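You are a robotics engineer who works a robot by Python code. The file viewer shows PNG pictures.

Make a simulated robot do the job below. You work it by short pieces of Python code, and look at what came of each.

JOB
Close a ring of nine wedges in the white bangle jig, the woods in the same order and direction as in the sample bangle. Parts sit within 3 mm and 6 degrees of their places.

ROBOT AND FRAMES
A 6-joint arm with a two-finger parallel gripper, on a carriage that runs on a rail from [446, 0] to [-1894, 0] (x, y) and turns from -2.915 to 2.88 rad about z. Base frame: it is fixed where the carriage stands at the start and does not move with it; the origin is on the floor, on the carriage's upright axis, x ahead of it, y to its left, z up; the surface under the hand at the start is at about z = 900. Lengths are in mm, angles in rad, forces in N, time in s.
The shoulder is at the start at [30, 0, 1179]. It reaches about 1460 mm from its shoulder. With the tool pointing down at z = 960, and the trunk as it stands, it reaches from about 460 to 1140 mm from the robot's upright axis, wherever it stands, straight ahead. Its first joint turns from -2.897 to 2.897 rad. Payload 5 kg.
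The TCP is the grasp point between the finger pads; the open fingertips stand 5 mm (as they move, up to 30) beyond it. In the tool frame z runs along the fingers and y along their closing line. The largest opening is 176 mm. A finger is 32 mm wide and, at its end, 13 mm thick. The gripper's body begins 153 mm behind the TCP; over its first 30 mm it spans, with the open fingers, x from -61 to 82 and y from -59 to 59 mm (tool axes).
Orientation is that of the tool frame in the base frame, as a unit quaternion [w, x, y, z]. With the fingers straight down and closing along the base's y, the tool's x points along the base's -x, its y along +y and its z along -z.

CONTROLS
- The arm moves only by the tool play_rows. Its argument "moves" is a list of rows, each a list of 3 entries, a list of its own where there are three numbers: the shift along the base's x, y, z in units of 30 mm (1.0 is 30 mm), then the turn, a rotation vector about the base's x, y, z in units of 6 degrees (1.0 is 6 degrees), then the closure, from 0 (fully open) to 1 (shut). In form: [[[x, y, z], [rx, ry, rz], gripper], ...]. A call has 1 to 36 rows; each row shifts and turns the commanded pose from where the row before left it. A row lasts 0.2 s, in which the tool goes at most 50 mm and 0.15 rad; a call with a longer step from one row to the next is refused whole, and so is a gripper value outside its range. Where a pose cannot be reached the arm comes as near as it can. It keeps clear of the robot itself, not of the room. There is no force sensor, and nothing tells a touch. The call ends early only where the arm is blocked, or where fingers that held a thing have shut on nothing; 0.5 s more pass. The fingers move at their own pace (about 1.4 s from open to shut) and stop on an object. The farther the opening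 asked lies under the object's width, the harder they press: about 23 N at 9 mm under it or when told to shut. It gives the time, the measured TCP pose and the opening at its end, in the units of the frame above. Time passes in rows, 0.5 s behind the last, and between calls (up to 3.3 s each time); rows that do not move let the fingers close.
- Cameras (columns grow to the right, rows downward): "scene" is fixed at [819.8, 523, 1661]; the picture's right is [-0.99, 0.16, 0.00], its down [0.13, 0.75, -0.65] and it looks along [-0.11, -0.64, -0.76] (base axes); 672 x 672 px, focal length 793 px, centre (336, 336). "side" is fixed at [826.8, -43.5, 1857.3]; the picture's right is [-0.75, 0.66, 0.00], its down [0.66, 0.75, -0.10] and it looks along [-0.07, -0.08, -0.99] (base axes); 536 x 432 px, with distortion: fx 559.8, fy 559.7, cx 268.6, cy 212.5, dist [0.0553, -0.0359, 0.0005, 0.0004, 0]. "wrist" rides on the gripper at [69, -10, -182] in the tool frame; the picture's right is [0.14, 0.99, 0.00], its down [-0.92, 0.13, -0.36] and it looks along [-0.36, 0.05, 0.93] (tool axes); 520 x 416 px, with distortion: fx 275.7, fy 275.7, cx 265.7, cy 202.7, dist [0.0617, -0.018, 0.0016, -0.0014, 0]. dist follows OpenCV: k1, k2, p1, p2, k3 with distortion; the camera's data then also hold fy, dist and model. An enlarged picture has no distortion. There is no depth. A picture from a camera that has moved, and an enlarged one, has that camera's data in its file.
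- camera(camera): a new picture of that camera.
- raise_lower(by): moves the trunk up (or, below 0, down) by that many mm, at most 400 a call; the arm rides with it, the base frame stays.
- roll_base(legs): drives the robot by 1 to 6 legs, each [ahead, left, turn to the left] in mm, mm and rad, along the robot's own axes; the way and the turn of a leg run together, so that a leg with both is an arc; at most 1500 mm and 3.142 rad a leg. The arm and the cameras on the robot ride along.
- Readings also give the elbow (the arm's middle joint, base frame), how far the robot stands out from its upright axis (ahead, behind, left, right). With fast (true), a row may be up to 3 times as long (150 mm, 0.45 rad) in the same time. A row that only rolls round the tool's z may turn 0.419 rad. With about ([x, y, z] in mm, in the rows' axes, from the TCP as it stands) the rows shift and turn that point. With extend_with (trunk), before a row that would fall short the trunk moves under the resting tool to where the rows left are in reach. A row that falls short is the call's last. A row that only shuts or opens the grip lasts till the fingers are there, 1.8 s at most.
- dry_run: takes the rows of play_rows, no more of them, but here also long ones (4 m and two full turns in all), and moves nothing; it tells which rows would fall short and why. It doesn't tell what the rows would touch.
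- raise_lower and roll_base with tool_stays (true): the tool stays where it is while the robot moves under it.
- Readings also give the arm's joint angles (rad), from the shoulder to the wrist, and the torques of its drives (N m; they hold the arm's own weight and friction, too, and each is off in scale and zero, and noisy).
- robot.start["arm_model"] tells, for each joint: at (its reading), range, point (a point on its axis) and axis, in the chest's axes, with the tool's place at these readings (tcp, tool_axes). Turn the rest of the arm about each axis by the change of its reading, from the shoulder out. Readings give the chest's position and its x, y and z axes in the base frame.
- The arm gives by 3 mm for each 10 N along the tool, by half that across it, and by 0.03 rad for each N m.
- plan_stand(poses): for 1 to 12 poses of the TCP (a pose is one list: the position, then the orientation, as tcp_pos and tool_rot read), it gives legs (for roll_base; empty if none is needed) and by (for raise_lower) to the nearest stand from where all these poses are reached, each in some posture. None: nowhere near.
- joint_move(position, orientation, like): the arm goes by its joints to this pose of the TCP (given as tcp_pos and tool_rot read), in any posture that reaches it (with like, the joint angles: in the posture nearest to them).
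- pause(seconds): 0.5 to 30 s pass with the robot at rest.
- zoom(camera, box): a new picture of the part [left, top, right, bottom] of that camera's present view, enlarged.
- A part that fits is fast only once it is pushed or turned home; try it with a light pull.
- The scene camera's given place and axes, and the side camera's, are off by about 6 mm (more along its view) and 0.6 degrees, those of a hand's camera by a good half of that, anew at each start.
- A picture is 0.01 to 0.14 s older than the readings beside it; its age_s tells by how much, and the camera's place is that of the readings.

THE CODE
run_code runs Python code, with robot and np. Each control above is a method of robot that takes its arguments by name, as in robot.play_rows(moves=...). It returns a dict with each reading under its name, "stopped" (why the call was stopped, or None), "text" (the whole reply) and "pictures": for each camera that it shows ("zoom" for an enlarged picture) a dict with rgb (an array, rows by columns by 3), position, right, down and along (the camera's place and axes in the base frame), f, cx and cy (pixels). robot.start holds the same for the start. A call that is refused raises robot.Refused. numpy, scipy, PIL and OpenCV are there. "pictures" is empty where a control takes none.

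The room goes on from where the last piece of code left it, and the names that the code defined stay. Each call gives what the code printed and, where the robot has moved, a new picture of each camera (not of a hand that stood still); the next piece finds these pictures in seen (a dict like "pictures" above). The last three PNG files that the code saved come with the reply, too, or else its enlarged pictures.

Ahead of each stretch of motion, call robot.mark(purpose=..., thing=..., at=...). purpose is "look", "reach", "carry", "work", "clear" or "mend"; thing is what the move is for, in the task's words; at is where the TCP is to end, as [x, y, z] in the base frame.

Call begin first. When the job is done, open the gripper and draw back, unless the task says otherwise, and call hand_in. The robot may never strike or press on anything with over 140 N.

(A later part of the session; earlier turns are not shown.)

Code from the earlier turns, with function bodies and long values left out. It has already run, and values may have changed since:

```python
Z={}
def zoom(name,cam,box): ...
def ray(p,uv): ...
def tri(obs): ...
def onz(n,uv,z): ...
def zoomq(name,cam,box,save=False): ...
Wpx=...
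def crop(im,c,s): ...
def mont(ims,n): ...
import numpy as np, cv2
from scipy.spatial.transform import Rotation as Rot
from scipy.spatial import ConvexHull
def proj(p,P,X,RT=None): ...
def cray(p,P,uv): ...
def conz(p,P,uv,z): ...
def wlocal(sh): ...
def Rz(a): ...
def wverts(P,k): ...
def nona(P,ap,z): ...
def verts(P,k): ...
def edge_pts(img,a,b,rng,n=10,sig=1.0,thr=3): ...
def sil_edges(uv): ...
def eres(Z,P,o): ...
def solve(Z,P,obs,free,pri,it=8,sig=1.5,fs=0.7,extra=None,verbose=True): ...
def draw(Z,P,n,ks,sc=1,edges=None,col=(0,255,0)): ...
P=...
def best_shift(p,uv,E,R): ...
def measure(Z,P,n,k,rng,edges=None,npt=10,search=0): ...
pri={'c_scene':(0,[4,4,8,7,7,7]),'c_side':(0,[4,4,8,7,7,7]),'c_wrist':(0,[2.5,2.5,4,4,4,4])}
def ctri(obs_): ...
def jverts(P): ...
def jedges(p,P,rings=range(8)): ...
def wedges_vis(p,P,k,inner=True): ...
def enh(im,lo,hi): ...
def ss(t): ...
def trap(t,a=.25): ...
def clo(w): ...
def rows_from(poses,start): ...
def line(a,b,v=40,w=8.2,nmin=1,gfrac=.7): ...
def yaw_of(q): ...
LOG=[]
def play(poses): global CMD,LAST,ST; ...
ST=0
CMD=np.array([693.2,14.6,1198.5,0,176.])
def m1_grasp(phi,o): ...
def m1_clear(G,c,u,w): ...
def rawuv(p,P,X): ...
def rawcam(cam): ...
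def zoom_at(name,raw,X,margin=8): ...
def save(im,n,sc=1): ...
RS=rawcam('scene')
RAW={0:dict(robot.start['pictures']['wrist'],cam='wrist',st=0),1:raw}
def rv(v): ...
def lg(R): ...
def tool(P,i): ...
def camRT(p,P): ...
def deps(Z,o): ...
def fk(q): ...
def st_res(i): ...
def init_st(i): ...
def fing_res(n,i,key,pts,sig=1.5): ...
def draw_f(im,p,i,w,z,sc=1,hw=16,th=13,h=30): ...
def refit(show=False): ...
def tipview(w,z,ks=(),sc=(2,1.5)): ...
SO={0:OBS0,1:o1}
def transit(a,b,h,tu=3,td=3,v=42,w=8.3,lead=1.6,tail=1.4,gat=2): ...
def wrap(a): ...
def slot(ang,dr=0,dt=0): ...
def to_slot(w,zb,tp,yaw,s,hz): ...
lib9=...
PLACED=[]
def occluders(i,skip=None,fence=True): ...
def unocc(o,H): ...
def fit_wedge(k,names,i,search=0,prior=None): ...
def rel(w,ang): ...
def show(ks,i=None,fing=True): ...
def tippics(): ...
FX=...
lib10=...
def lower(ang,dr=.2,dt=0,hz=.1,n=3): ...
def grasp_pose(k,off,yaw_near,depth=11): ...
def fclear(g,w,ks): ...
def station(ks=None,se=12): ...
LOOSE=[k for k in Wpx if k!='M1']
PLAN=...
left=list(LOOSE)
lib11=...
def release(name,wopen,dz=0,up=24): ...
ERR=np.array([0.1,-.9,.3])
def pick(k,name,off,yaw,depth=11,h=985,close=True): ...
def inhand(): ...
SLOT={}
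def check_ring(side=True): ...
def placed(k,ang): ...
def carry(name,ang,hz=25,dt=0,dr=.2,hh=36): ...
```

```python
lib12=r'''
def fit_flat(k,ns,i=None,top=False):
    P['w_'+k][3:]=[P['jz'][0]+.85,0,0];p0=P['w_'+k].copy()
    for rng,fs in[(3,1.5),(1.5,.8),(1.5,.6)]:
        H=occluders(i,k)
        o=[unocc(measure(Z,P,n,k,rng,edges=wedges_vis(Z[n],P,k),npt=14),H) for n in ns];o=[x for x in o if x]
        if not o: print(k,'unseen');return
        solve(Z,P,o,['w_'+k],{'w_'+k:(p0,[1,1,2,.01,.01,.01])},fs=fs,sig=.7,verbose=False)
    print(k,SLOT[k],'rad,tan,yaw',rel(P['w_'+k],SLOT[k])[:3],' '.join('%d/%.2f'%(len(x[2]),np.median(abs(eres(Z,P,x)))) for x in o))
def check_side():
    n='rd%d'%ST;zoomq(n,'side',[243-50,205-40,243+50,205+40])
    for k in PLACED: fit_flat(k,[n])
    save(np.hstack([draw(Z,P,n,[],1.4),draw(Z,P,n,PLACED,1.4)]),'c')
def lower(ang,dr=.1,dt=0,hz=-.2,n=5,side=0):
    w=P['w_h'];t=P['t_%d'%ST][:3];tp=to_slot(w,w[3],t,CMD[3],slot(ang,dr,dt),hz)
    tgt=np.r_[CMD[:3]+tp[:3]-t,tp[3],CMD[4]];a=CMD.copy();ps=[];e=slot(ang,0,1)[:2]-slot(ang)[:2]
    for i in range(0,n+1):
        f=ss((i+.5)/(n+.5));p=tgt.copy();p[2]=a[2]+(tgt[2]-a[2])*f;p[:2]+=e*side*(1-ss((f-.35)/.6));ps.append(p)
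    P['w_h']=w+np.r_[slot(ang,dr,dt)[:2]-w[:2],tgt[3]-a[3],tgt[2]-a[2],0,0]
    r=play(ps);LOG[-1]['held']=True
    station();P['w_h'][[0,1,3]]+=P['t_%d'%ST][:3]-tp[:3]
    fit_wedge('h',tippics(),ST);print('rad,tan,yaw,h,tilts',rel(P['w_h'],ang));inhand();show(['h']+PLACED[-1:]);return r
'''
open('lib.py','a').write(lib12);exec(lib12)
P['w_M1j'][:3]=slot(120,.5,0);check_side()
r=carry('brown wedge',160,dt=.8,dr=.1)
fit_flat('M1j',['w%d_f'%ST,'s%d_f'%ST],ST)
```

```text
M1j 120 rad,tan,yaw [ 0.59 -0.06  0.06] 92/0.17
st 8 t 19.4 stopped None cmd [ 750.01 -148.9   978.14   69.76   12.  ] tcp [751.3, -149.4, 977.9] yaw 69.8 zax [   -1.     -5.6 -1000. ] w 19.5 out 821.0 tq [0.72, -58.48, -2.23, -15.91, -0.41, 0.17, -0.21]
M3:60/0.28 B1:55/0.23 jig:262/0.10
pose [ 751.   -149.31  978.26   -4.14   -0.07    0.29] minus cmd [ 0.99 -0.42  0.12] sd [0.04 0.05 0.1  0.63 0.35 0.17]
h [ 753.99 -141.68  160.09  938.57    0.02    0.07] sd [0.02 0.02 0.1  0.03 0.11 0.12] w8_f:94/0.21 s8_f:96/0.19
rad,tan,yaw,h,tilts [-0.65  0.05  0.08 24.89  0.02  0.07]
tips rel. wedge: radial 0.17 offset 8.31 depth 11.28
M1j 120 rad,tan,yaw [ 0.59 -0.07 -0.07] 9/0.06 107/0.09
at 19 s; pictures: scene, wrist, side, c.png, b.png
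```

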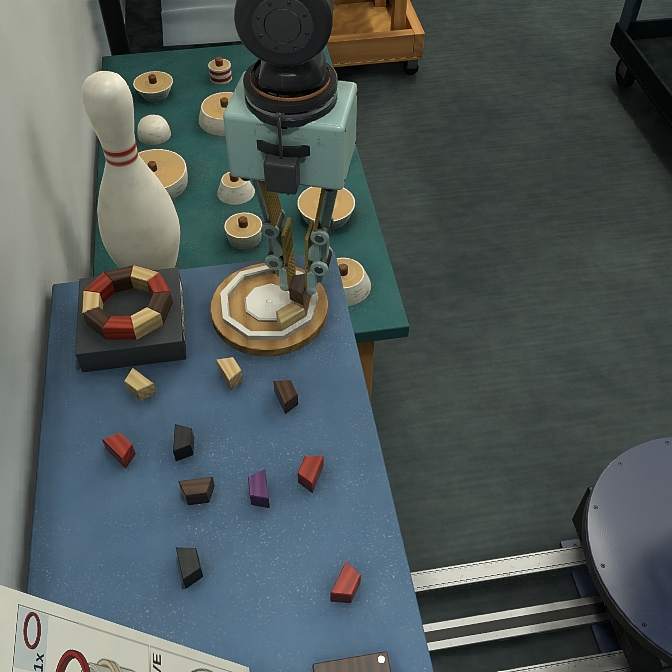

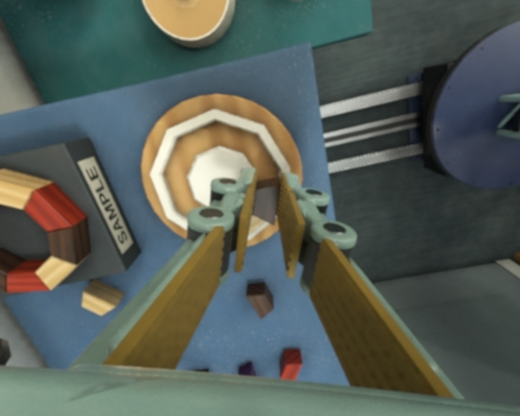

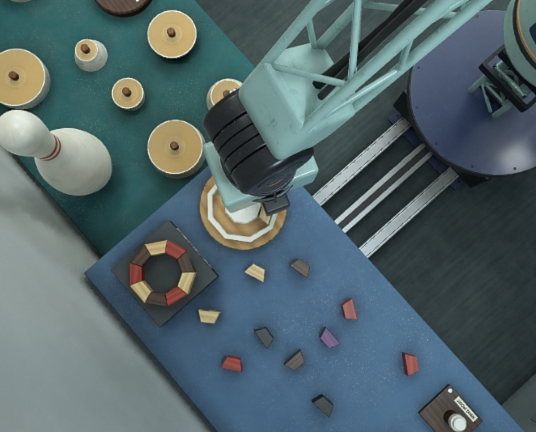

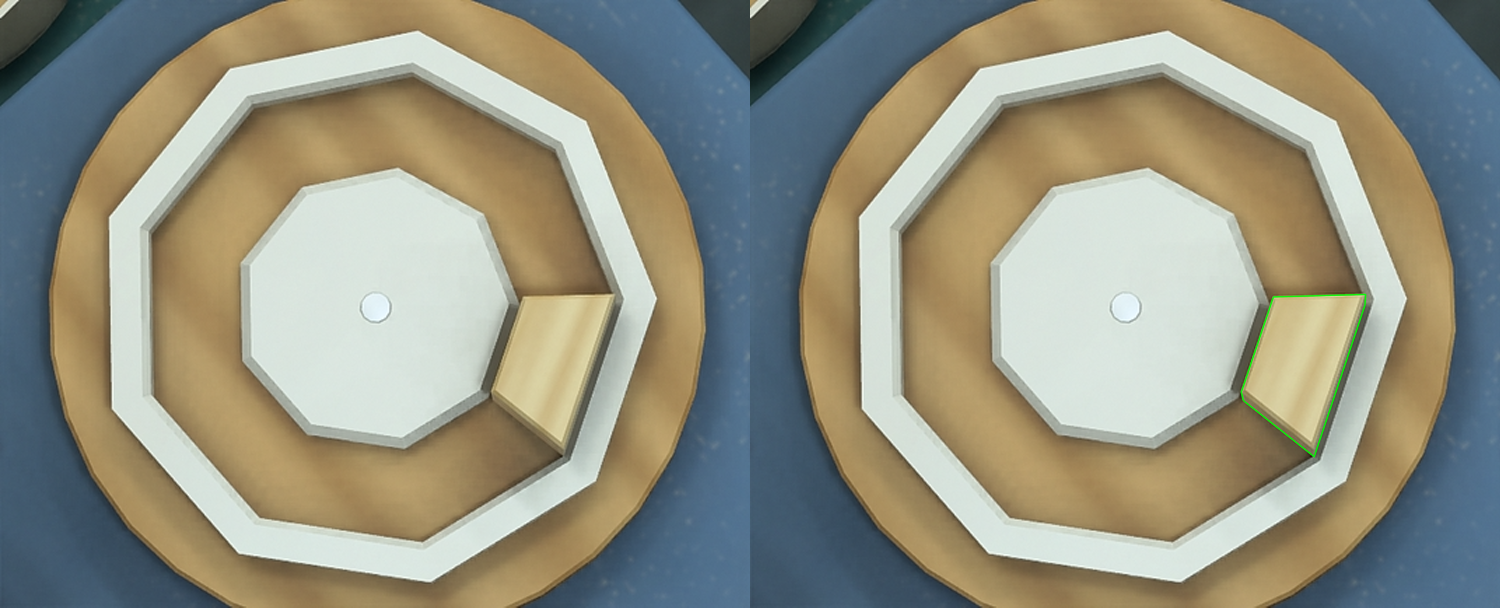

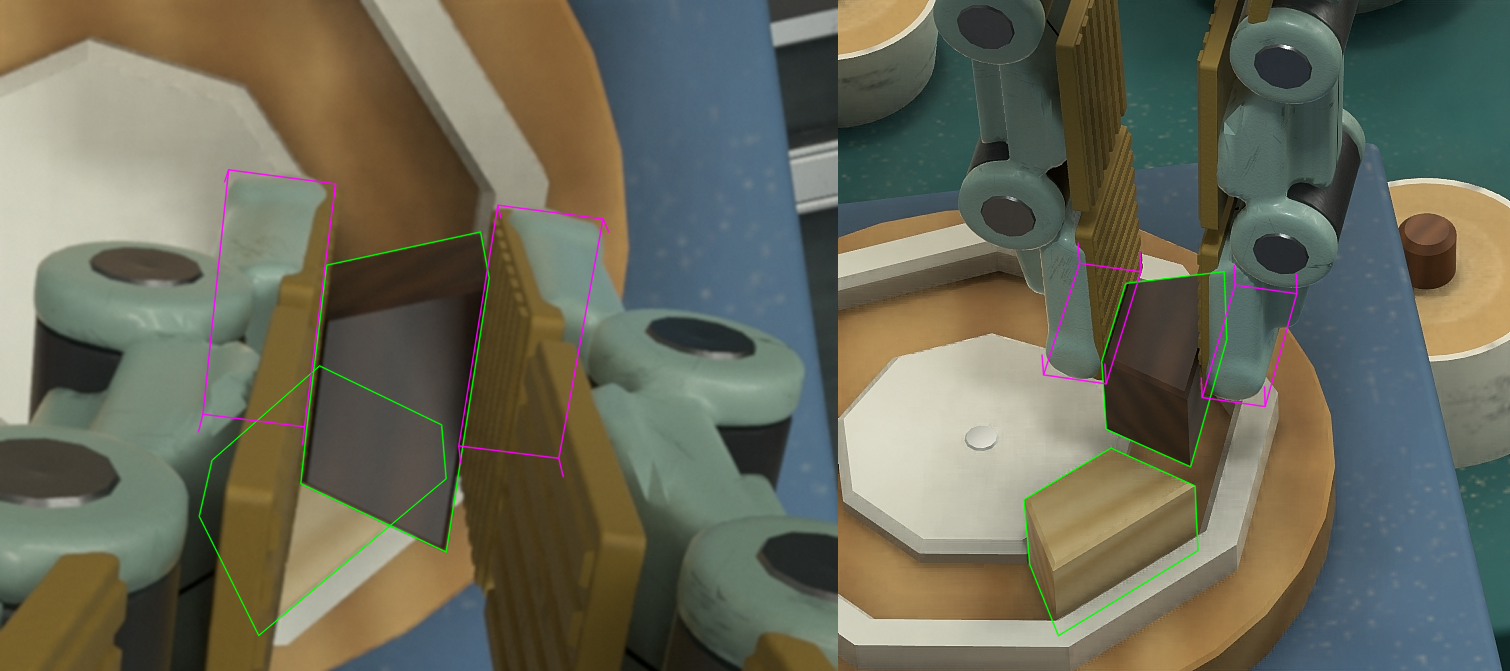

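```python
r=lower(160,side=.7)
fit_flat('M1j',['w%d_f'%ST,'s%d_f'%ST],ST)
```

```text
st 9 t 21.0 stopped None cmd [ 749.32 -148.58  953.05   69.68   12.  ] tcp [750.7, -148.4, 953.8] yaw 69.8 zax [   -2.1    -3.9 -1000. ] w 19.5 out 820.0 tq [-0.46, -58.11, -1.02, -14.38, -0.61, 0.27, -0.05]
M3:60/0.25 B1:44/0.10 jig:247/0.09
pose [ 749.97 -149.04  953.33   -2.82   -0.66    2.51] minus cmd [ 0.65 -0.46  0.28] sd [0.03 0.03 0.09 0.56 0.31 0.16]
h [ 753.17 -141.07  159.87  913.88   -3.11    0.5 ] sd [0.06 0.03 0.17 0.05 0.15 0.43] w9_f:74/0.32 s9_f:42/0.23
rad,tan,yaw,h,tilts [ 0.34 -0.24 -0.15  0.19 -3.11  0.5 ]
tips rel. wedge: radial 0.21 offset 8.66 depth 11.51
M1j 120 rad,tan,yaw [ 0.54 -0.03  0.06] 37/0.27 119/0.15
at 21 s; pictures: scene, wrist, side, b.png
```

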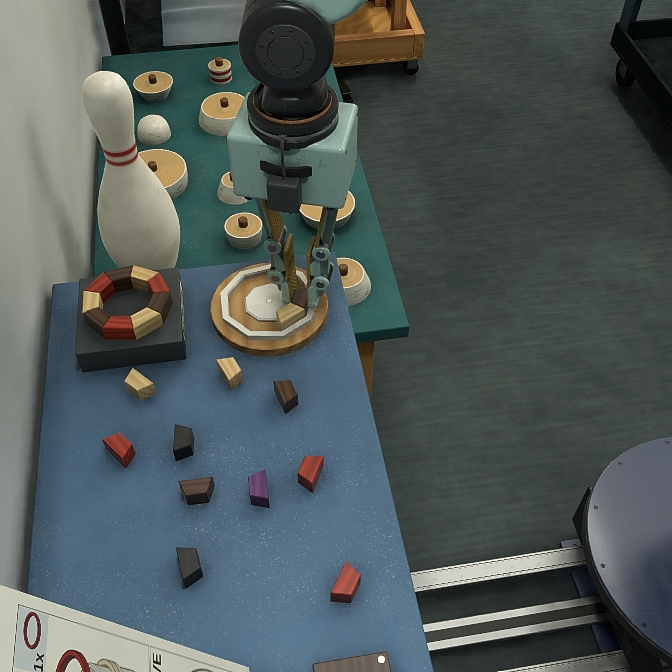

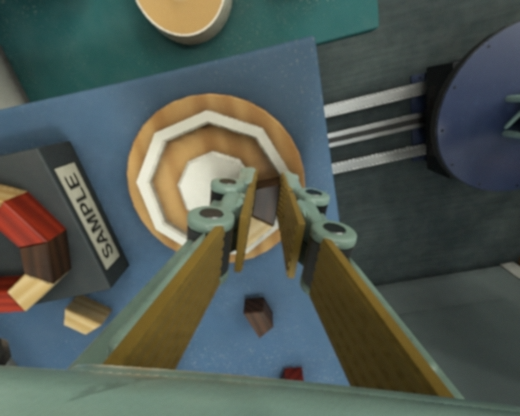

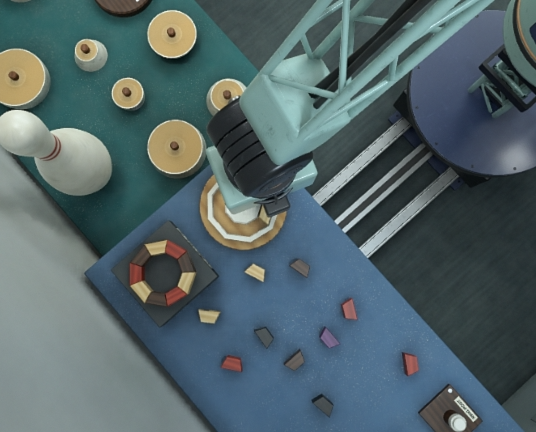

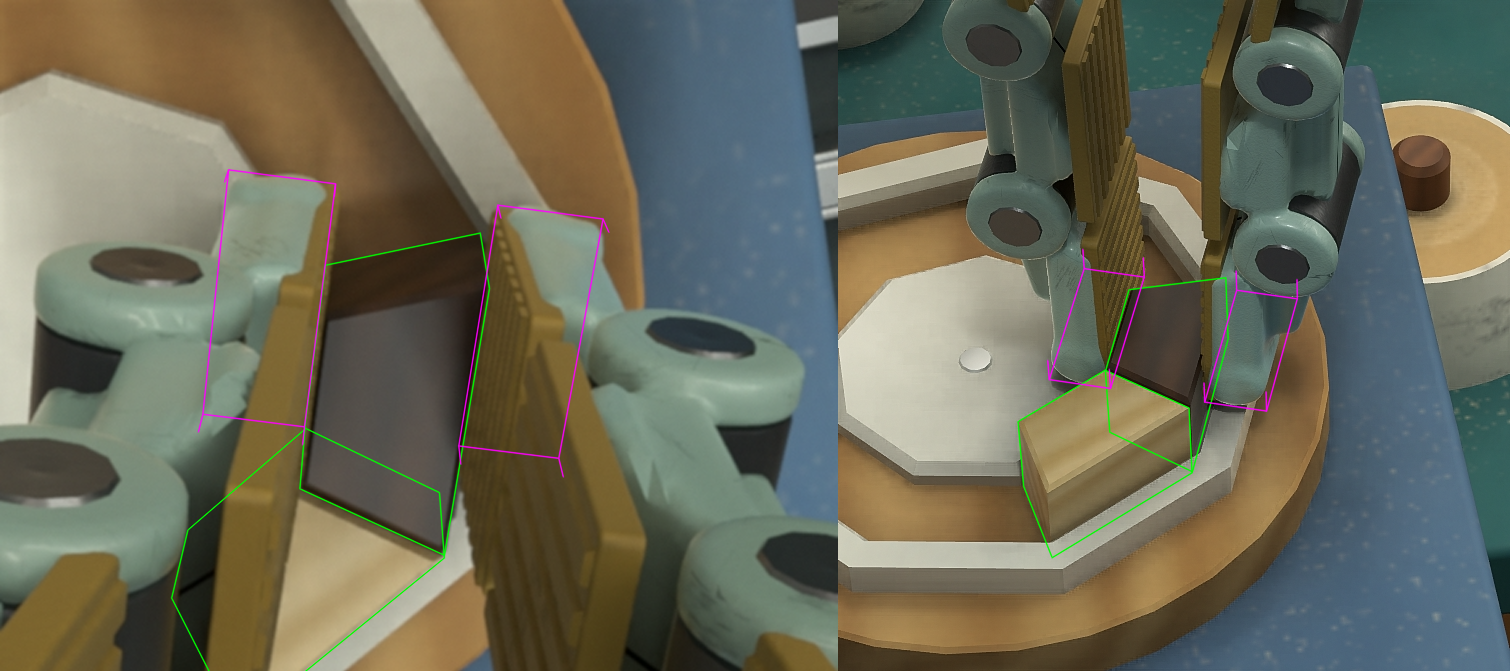

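```python
P['w_h'][:3]=slot(160,.35,.1);placed('B3',160)
r=release('brown wedge',29,up=24)
r=pick('R2','red wedge',8,62)
check_side()
assert 18<r['grip_width']<21
ERR=np.array([.5,-.6,.2])
r=carry('red wedge',200,dt=.8,dr=.1)
```

```text
st 10 t 22.8 stopped None cmd [ 749.32 -148.58  977.05   69.68   29.  ] tcp [749.2, -149.7, 977.4] yaw 69.8 zax [    0.6    -4.4 -1000. ] w 29.3 out 819.0 tq [0.34, -57.24, -1.86, -16.23, -0.53, 0.31, -0.11]
st 11 t 26.3 stopped None cmd [771.06  84.2  939.29  61.85  12.  ] tcp [771.3, 84.0, 941.2] yaw 62.1 zax [   -2.4    -3.8 -1000. ] w 19.2 out 843.0 tq [0.42, -59.74, -2.17, -15.06, -0.75, 0.17, 0.06]
M2:60/0.18 B1:44/0.18 B2:60/0.35 K1:46/0.26
pose [771.08  83.46 940.39  -3.     3.71   1.63] minus cmd [ 0.02 -0.73  1.09] sd [0.03 0.04 0.1  0.46 0.76 0.2 ]
h [774.8   90.42 152.31 899.74   0.09  -0.04] sd [0.02 0.02 0.1  0.03 0.1  0.11] w11_f:105/0.22 s11_f:102/0.15
tips rel. wedge: radial 0.12 offset 8.03 depth 10.32
M1j 120 rad,tan,yaw [ 0.57 -0.05  0.08] 90/0.19
B3j 160 rad,tan,yaw [ 0.44 -0.62 -0.2 ] 98/0.17
st 12 t 29.1 stopped None cmd [ 755.73 -176.6   979.13  109.66   12.  ] tcp [755.4, -177.2, 979.8] yaw 109.7 zax [   -0.7    -4.4 -1000. ] w 19.2 out 825.0 tq [0.27, -58.31, -1.27, -16.28, -0.55, 0.09, -0.02]
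M2:60/0.18 M3:38/0.11 B2:60/0.23 K1:60/0.24 jig:269/0.07
pose [ 755.65 -177.45  979.57   -3.97   -1.      1.6 ] minus cmd [-0.09 -0.85  0.44] sd [0.03 0.03 0.1  0.28 0.41 0.1 ]
h [ 753.08 -170.    200.04  939.2     0.29    0.22] sd [0.02 0.02 0.09 0.03 0.12 0.13] w12_f:104/0.15 s12_f:89/0.19
rad,tan,yaw,h,tilts [ 0.66  0.85  0.03 25.52  0.29  0.22]
tips rel. wedge: radial 0.15 offset 8.00 depth 10.60
at 29 s; pictures: scene, wrist, side, c.png, b.png
```

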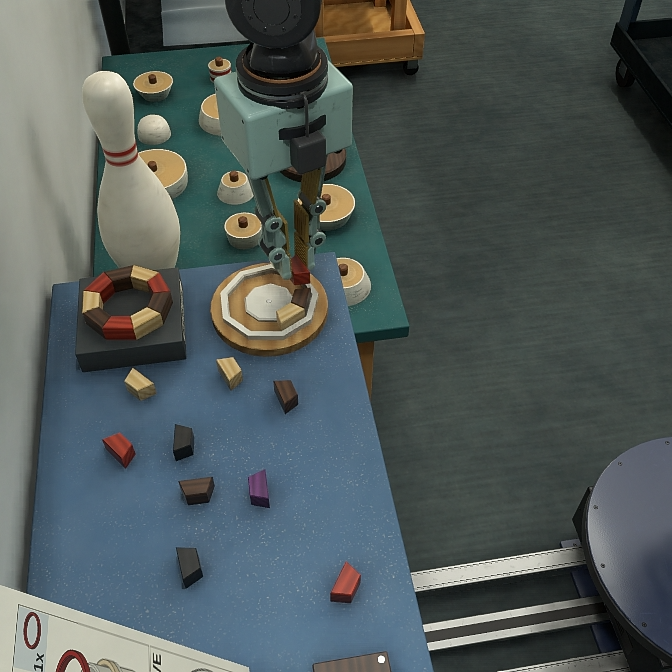

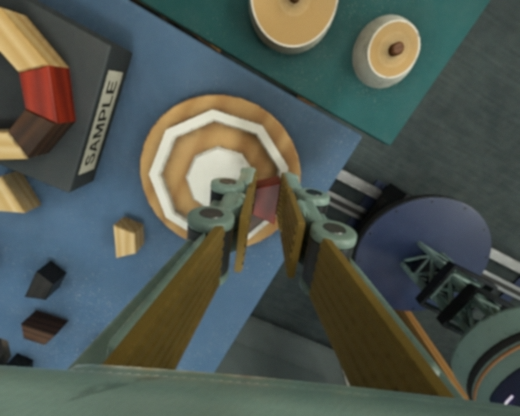

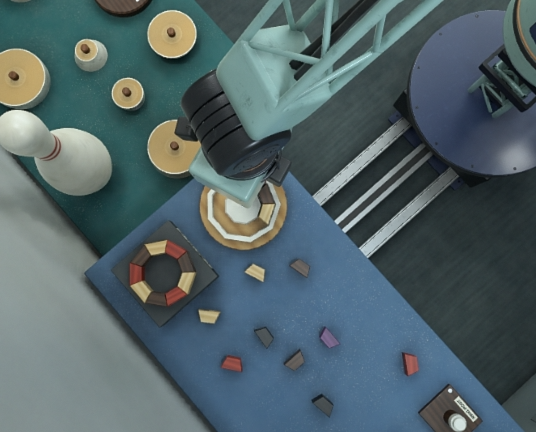

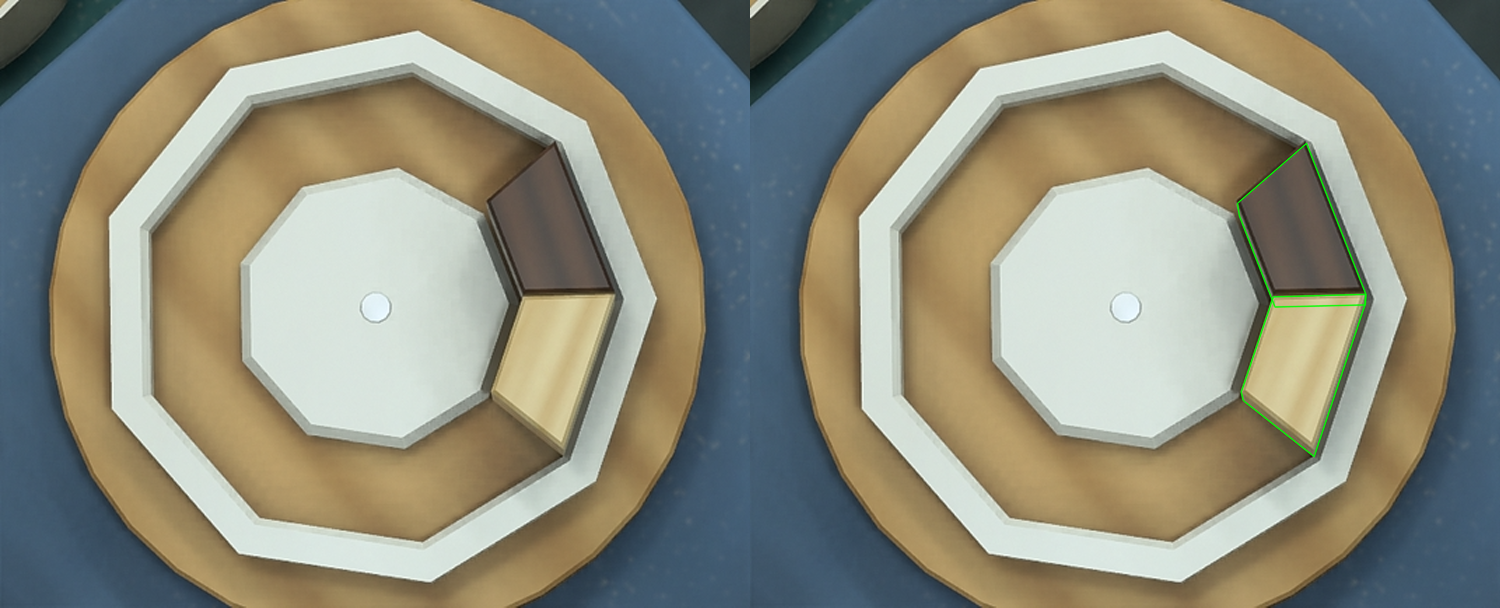

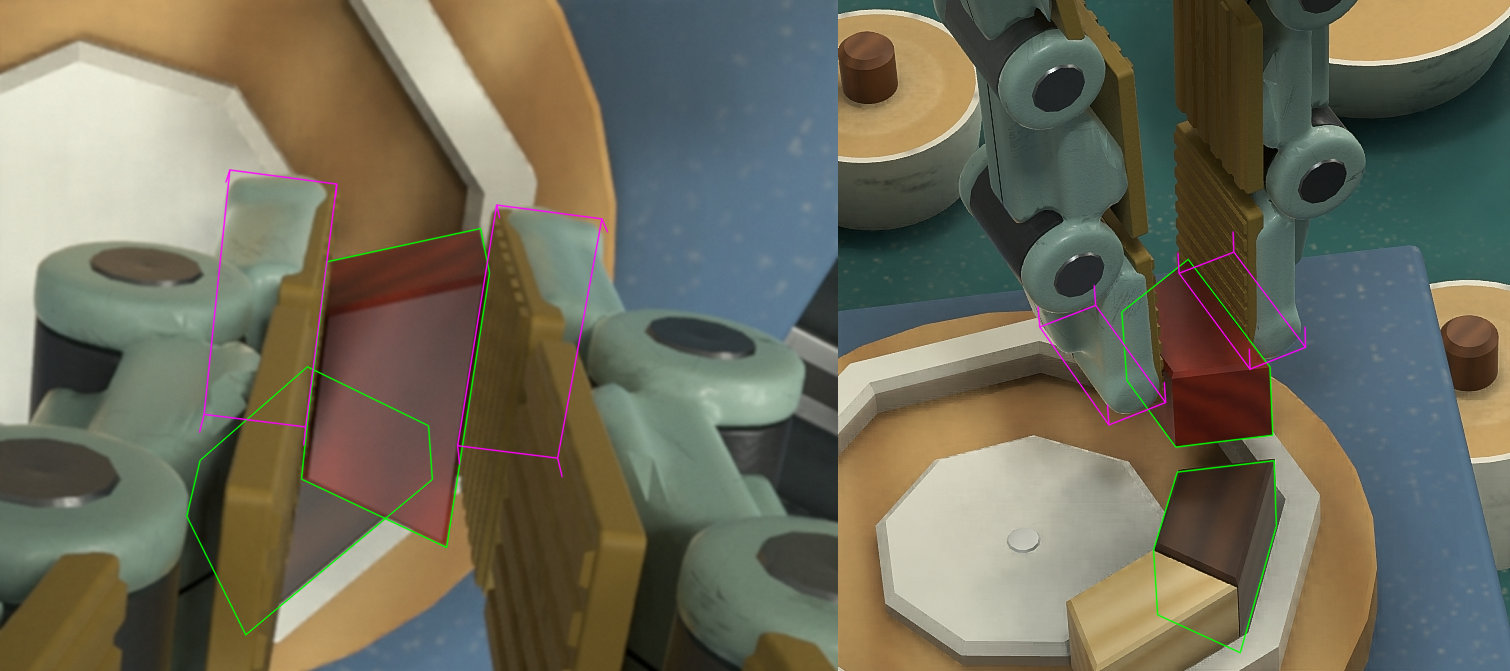

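```python
fit_flat('B3j',['s%d_f'%ST],ST)
r=lower(200,side=.7)
sc=[(354,79),(486,116),(543,213),(494,331),(355,406),(193,406),(90,326),(96,210),(204,114)]
sd=[(194,107),(275,91),(349,130),(380,207),(354,286),(277,330),(195,318),(140,254),(140,172)]
SAM=np.array([ctri([('sc_sample',a),('sd_sample',b)])[0] for a,b in zip(sc,sd)])
PLI=np.array([ctri([('sc_sample',a),('sd_sample',b)])[0] for a,b in [((585,91),(279,18)),((605,470),(459,222)),((53,538),(249,405)),((75,149),(72,198))]]);print(PLI,SAM[:,2].mean())
def pclear(g,w,poly,th,hw):
    a=np.radians(g[3]+90);c=np.array([np.cos(a),np.sin(a)]);u=np.array([-c[1],c[0]])
    pts=[g[:2]+sg*c*(w/2+t)+u*e for sg in(1,-1) for t in np.linspace(0,th,15) for e in np.linspace(-hw,hw,17)]
    return round(min(-cv2.pointPolygonTest(poly[:,:2].astype(np.float32),(float(p[0]),float(p[1])),True) for p in pts),1)
for off in(8,7,-8,0):
  for w in(31,26):
    g=grasp_pose('M3',off,131);print(off,w,g,pclear(g,w,PLI,13,16),pclear(g,w,SAM,30,19))
```

```text
B3j 160 rad,tan,yaw [ 0.48  0.03 -0.1 ] 50/0.09
st 13 t 30.6 stopped None cmd [ 755.97 -175.6   953.41  109.63   12.  ] tcp [756.3, -175.7, 955.6] yaw 109.63 zax [   -2.3    -3.3 -1000. ] w 19.2 out 827.0 tq [-0.65, -60.28, -2.04, -15.41, -0.46, -0.22, 0.14]
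M2:60/0.12 B2:48/0.43 K1:60/0.27 jig:257/0.08
pose [ 756.81 -176.61  954.27   -2.93    0.93    1.31] minus cmd [ 0.84 -1.    0.86] sd [0.04 0.03 0.1  0.43 0.77 0.11]
h [ 753.86 -169.43  201.05  913.77   -2.51    3.56] sd [0.05 0.04 0.17 0.07 0.27 0.27] w13_f:88/0.29 s13_f:41/0.47
rad,tan,yaw,h,tilts [-0.26  0.59  1.04  0.09 -2.51  3.56]
tips rel. wedge: radial -0.12 offset 7.83 depth 10.47
[[ 899.75 -216.66  933.67]
 [ 899.13  -92.88  935.23]
 [1022.21  -93.65  934.58]
 [1022.55 -216.37  934.14]] 956.4100240761013
8 31 [960.23 -60.69 939.59 131.46] 1.6 2.5
8 26 [960.23 -60.69 939.59 131.46] 3.3 2.9
7 31 [959.57 -59.94 939.59 131.46] 2.4 3.5
7 26 [959.57 -59.94 939.59 131.46] 4.1 3.9
-8 31 [949.64 -48.7  939.59 131.46] 13.6 18.2
-8 26 [949.64 -48.7  939.59 131.46] 15.2 18.7
0 31 [954.93 -54.7  939.59 131.46] 7.6 10.4
0 26 [954.93 -54.7  939.59 131.46] 9.3 10.8
at 31 s; pictures: scene, wrist, side, b.png
```

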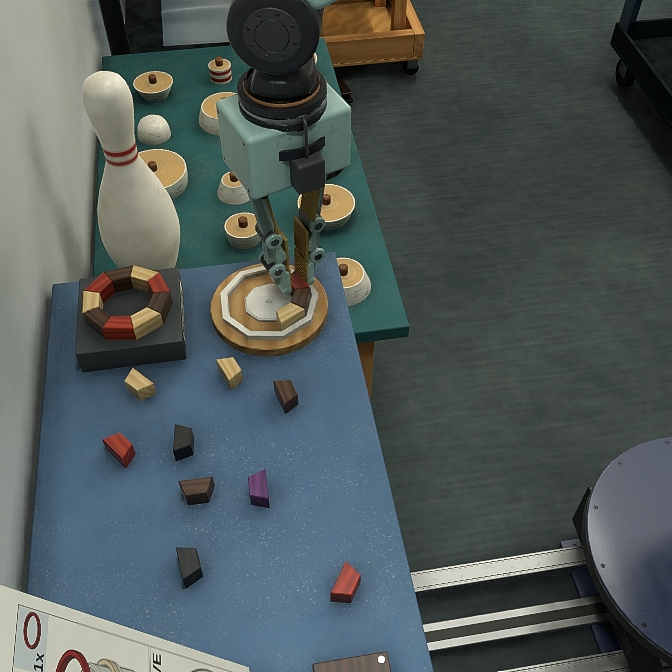

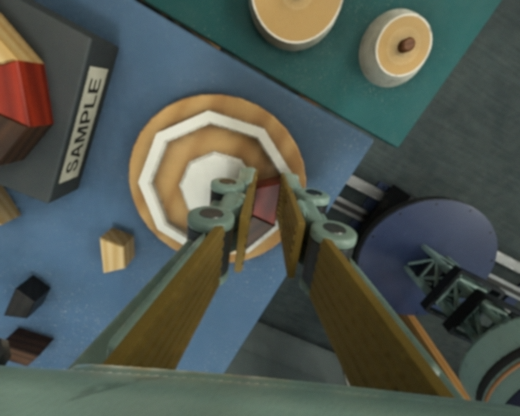

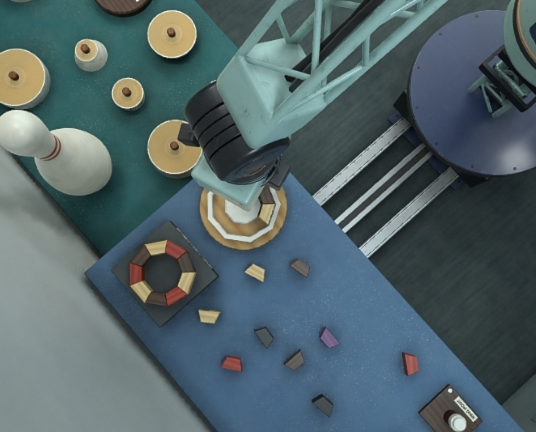

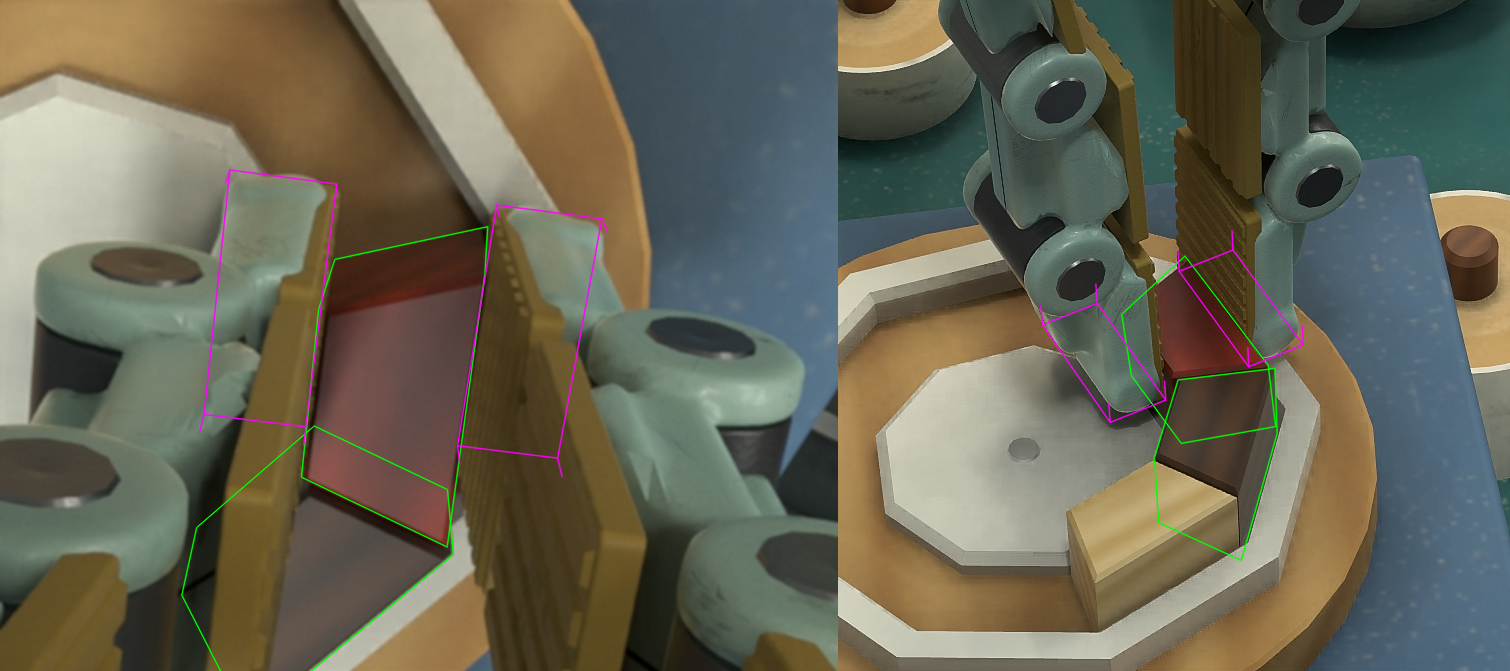

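```python
lib13=r'''
def rigid(w,i,j):
    Ra,ta=tool(P,i);Rb,tb=tool(P,j);D=Rb@Ra.T;h=np.array([0,0,P['shape'][2]/2]);c=D@(w[[0,1,3]]+h-ta)+tb-h
    dy=np.degrees(np.arctan2(D[1,0],D[0,0]));tl=Rot.from_matrix(D@Rot.from_rotvec(np.radians([w[4],w[5],0])).as_matrix()@Rz(-np.radians(dy))).as_rotvec()
    return np.array([c[0],c[1],w[2]+dy,c[2],*np.degrees(tl[:2])])
def lower(ang,dr=.2,dt=0,hz=-.3,n=5,side=0):
    w=P['w_h'].copy();t=P['t_%d'%ST][:3];tp=to_slot(w,w[3],t,CMD[3],slot(ang,dr,dt),hz)
    e_=.5*(t-CMD[:3])+.5*ERRJ
    tgt=np.r_[tp[:3]-e_,tp[3],CMD[4]];a=CMD.copy();ps=[];e=slot(ang,0,1)[:2]-slot(ang)[:2]
    for i in range(0,n+1):
        f=ss((i+.5)/(n+.5));p=tgt.copy();p[2]=a[2]+(tgt[2]-a[2])*f;p[:2]+=e*side*(1-ss((f-.35)/.6));ps.append(p)
    r=play(ps);LOG[-1]['held']=True
    station();P['w_h']=rigid(w,ST-1,ST);tippics()
    print('rad,tan,yaw,h,tilts',rel(P['w_h'],ang));show(['h']+PLACED[-1:]);return r
def release(name,wopen,ang=None,up=24):
    a=CMD.copy();ps=[]
    if ang is not None:
        d=np.r_[slot(ang,.2)[:2]-P['w_h'][:2],min(0,-rel(P['w_h'],ang)[3])]
        if np.linalg.norm(d)>.65: a[:3]+=d;ps.append(a.copy());print('seat',d)
        P['w_h'][:2]+=d[:2]*.5*len(ps)
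    robot.mark(purpose='clear',thing=name,at=[float(a[0]),float(a[1]),float(a[2]+up)])
    a[4]=wopen;ps.append(a.copy())
    for f in(.25,.75,1): b=a.copy();b[2]+=up*f;ps.append(b)
    return play(ps)
'''
open('lib.py','a').write(lib13);exec(lib13)
ERRJ=np.array([.6,-.7,.5])
P['w_h']=rigid(np.array([753.08,-170,200.04,939.2,.29,.22]),12,13);print(rel(P['w_h'],200))
r=release('red wedge',31,200);placed('R2',200)
ERR=np.array([.1,-.9,.4])
r=pick('M2','maple wedge',8,111)
assert 18<r['grip_width']<21
ERR=ERRJ.copy()
r=carry('maple wedge',240,dt=.8,dr=.2,hh=38)
zoomq('rs','scene',[269-56,298-56,269+56,298+56])
for k in PLACED: fit_flat(k,['rs'],ST)
```

```text
[-0.68  0.41 -0.02  0.24  0.35  0.33]
seat [-0.97  0.09 -0.24]
st 14 t 32.2 stopped None cmd [ 755.   -175.52  977.17  109.63   31.  ] tcp [754.4, -175.4, 979.6] yaw 109.63 zax [   -0.7    -4.4 -1000. ] w 31.3 out 824.0 tq [0.5, -57.48, -2.22, -15.94, -0.49, 0.09, -0.07]
st 15 t 35.3 stopped None cmd [844.76 -49.09 939.19 111.2   12.  ] tcp [845.6, -49.2, 939.6] yaw 111.19 zax [    0.    -0. -1000.] w 19.0 out 915.0 tq [-0.27, -65.63, -1.97, -17.14, -0.66, 0.04, -0.03]
M3:60/0.23 R1:60/0.16 K1:60/0.20 jig:299/0.10
pose [844.62 -49.96 939.86   1.34  -0.4   -0.81] minus cmd [-0.14 -0.88  0.67] sd [0.02 0.02 0.03 0.38 0.47 0.1 ]
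h [847.56 -57.13  21.   899.87  -0.35  -0.03] sd [0.02 0.02 0.13 0.04 0.1  0.14] w15_f:119/0.25 s15_f:60/0.21
tips rel. wedge: radial -0.15 offset 7.78 depth 10.97
st 16 t 40.1 stopped None cmd [ 777.92 -193.67  978.18  -29.83   12.  ] tcp [780.0, -195.1, 979.1] yaw -29.8 zax [    0.5     1.9 -1000. ] w 19.0 out 846.0 tq [-0.06, -61.86, -2.32, -16.63, -0.5, 0.08, -0.08]
M3:60/0.15 B1:57/0.13 jig:239/0.16
pose [ 779.02 -194.88  978.77   -0.49    1.88    2.19] minus cmd [ 1.1  -1.21  0.59] sd [0.03 0.04 0.11 0.54 0.34 0.15]
h [ 772.14 -191.13  240.55  938.72    0.48   -0.03] sd [0.02 0.03 0.14 0.06 0.17 0.19] w16_f:122/0.22 s16_f:75/0.18
rad,tan,yaw,h,tilts [ 0.41  1.4   0.53 25.03  0.48 -0.03]
tips rel. wedge: radial -0.08 offset 7.79 depth 10.91
M1j 120 rad,tan,yaw [ 0.57 -0.07  0.03] 117/0.08
B3j 160 rad,tan,yaw [ 0.49 -0.01 -0.11] 51/0.08
R2j 200 rad,tan,yaw [ 0.1  -0.27 -0.13] 97/0.10
at 40 s; pictures: scene, wrist, side, b.png
```

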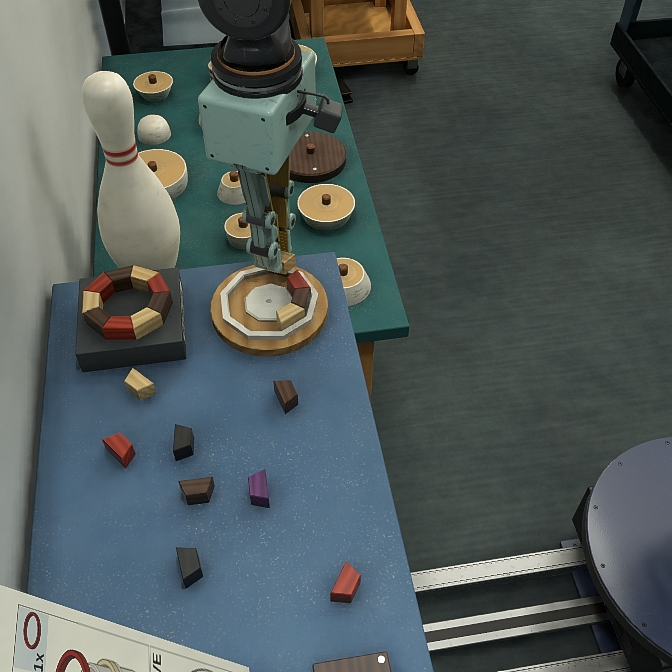

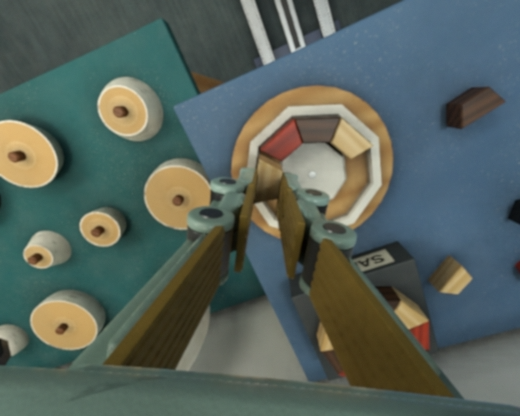

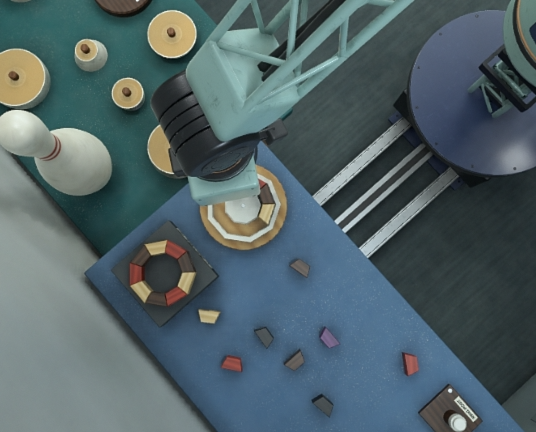

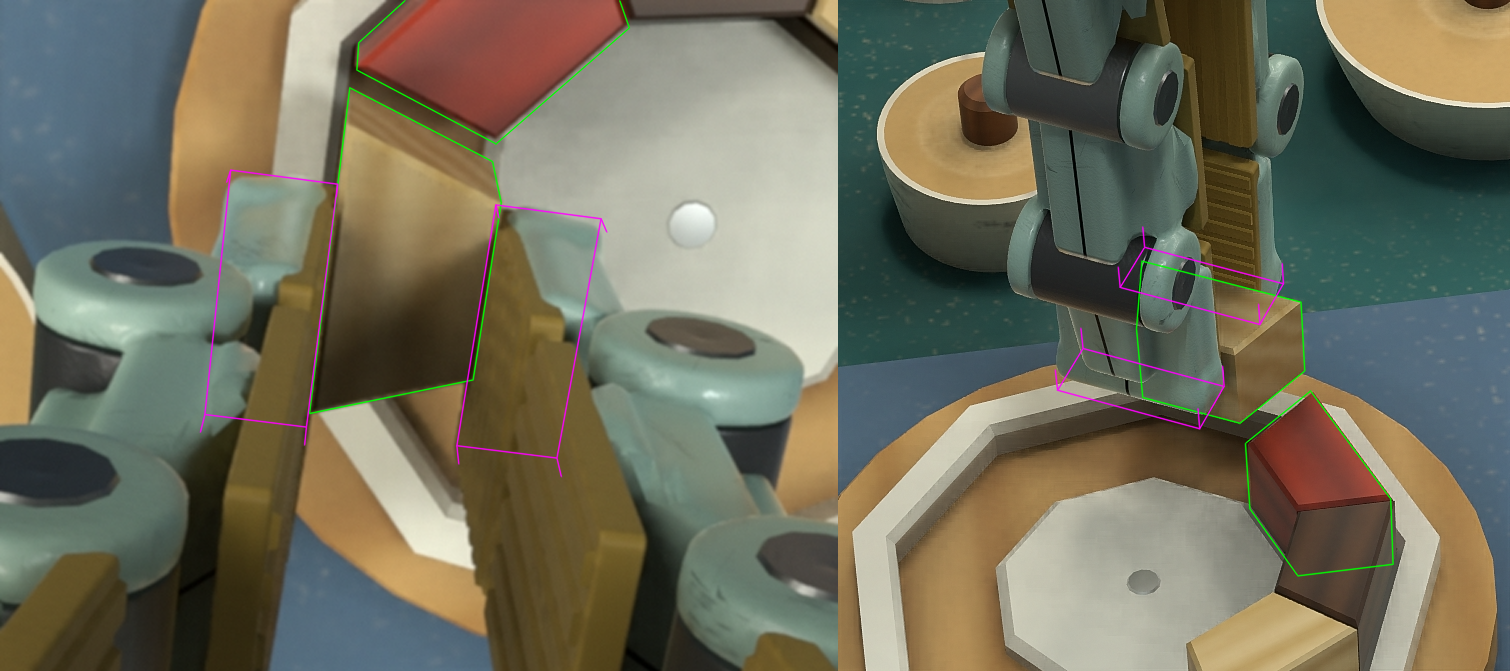

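```python
ERRJ=np.array([.7,-.9,.6])
r=lower(240,side=.6)
```

```text
st 17 t 41.5 stopped None cmd [ 776.98 -193.01  952.84  -30.36   12.  ] tcp [777.6, -194.4, 953.3] yaw -30.13 zax [   -1.9     0.5 -1000. ] w 19.0 out 846.0 tq [-0.37, -61.26, -1.6, -16.0, -0.63, -0.16, -0.1]
M3:60/0.17 B1:42/0.14 jig:234/0.14
pose [ 778.6  -194.15  953.67    0.01    3.57    2.94] minus cmd [ 1.63 -1.15  0.83] sd [0.03 0.03 0.1  0.5  0.34 0.15]
rad,tan,yaw,h,tilts [-0.07  0.63  0.04 -0.06  0.51  0.06]
at 41 s; pictures: scene, wrist, side, b.png
```

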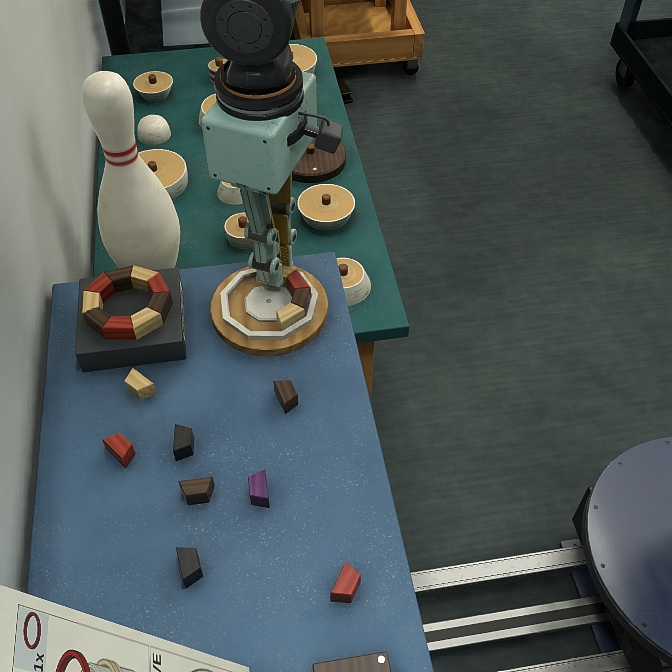

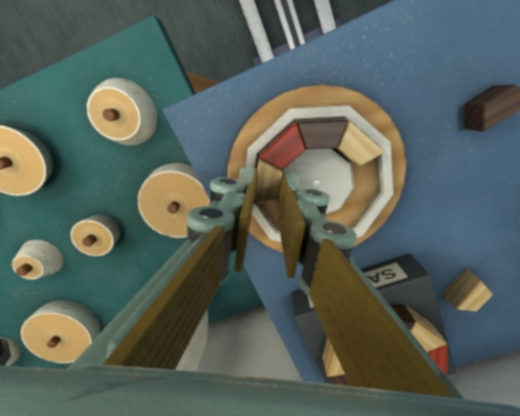

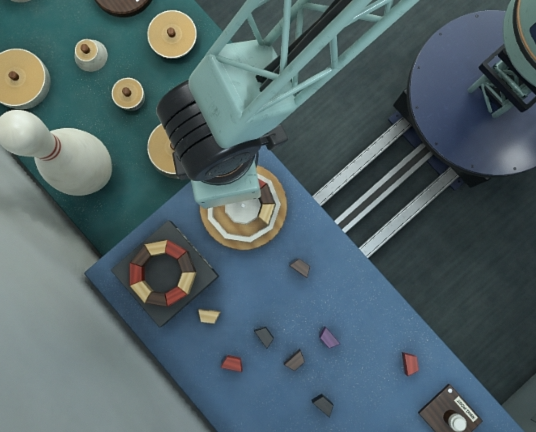

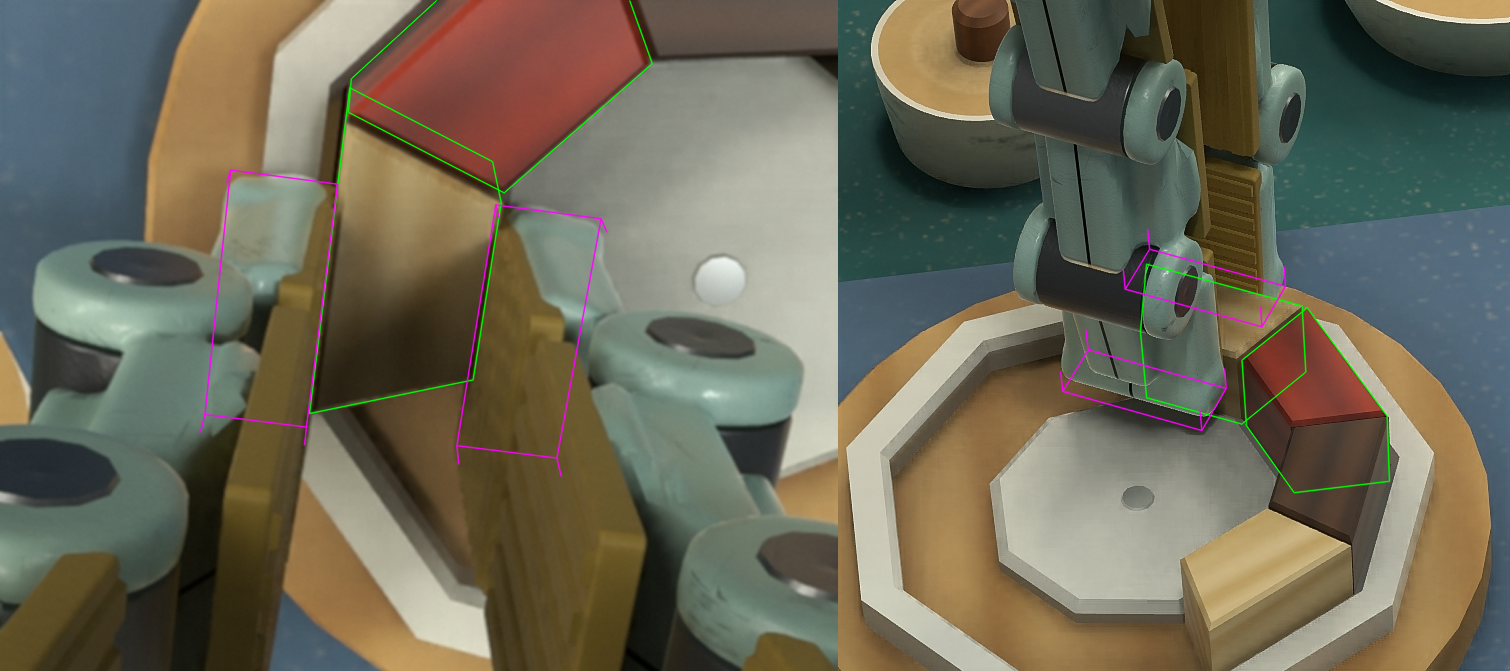

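```python
r=release('maple wedge',31,240);placed('M2',240)
ERR=np.array([0,-.9,.5])
r=pick('B2','brown wedge',8,0)
assert 18<r['grip_width']<21
ERRJ=np.array([.9,-1,.6]);ERR=ERRJ.copy()
r=carry('brown wedge',280,dt=.6,dr=.2)
zoomq('rs','scene',[269-56,298-56,269+56,298+56])
for k in PLACED: fit_flat(k,['rs'],ST)
```

```text
seat [-0.67  0.08  0.  ]
st 18 t 43.0 stopped None cmd [ 776.3  -192.92  976.84  -30.36   31.  ] tcp [776.9, -193.8, 978.4] yaw -30.13 zax [   -1.9     0.5 -1000. ] w 31.3 out 843.0 tq [-0.07, -60.11, -2.18, -16.98, -0.56, 0.27, -0.03]
st 19 t 47.5 stopped None cmd [903.23  94.87 939.09  -0.75  12.  ] tcp [905.4, 95.1, 940.4] yaw -0.92 zax [    0.     2. -1000.] w 19.3 out 966.0 tq [-0.15, -69.69, -1.6, -17.89, -0.54, 0.03, 0.04]
M3:60/0.23 K1:39/0.08 K2:50/0.12 P1:40/0.08
pose [904.74  93.79 939.55  -1.45   3.17  -3.62] minus cmd [ 1.51 -1.08  0.46] sd [0.02 0.02 0.04 0.31 0.92 0.11]
h [895.24  93.75 -90.99 899.66   0.24  -0.21] sd [0.02 0.03 0.15 0.09 0.22 0.12] w19_f:111/0.20 s19_f:70/0.11
tips rel. wedge: radial -0.16 offset 9.40 depth 11.07
st 20 t 50.6 stopped None cmd [ 807.32 -192.1   977.97   10.05   12.  ] tcp [808.2, -191.7, 978.3] yaw 9.87 zax [   -1.6    -4.2 -1000. ] w 19.3 out 875.0 tq [0.28, -62.78, -1.09, -16.67, -0.54, 0.19, -0.11]
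B1:55/0.13 K1:48/0.41 jig:220/0.17
pose [ 808.5  -192.8   978.77   -4.89    1.94   -0.85] minus cmd [ 1.18 -0.7   0.79] sd [0.05 0.04 0.12 0.57 0.49 0.16]
h [ 798.83 -194.88  280.69  940.4     2.36   -0.43] sd [0.07 0.06 0.2  0.3  0.3  0.15] w20_f:124/0.29
rad,tan,yaw,h,tilts [ 0.12  0.54  0.67 26.72  2.36 -0.43]
tips rel. wedge: radial -0.12 offset 9.80 depth 12.60
M1j 120 rad,tan,yaw [ 0.57 -0.07  0.02] 117/0.07
B3j 160 rad,tan,yaw [ 0.48 -0.   -0.12] 50/0.06
R2j 200 rad,tan,yaw [0.05 0.01 0.16] 97/0.53
M2j 240 rad,tan,yaw [ 0.1  -0.13 -0.28] 93/0.09
at 51 s; pictures: scene, wrist, side, b.png
```

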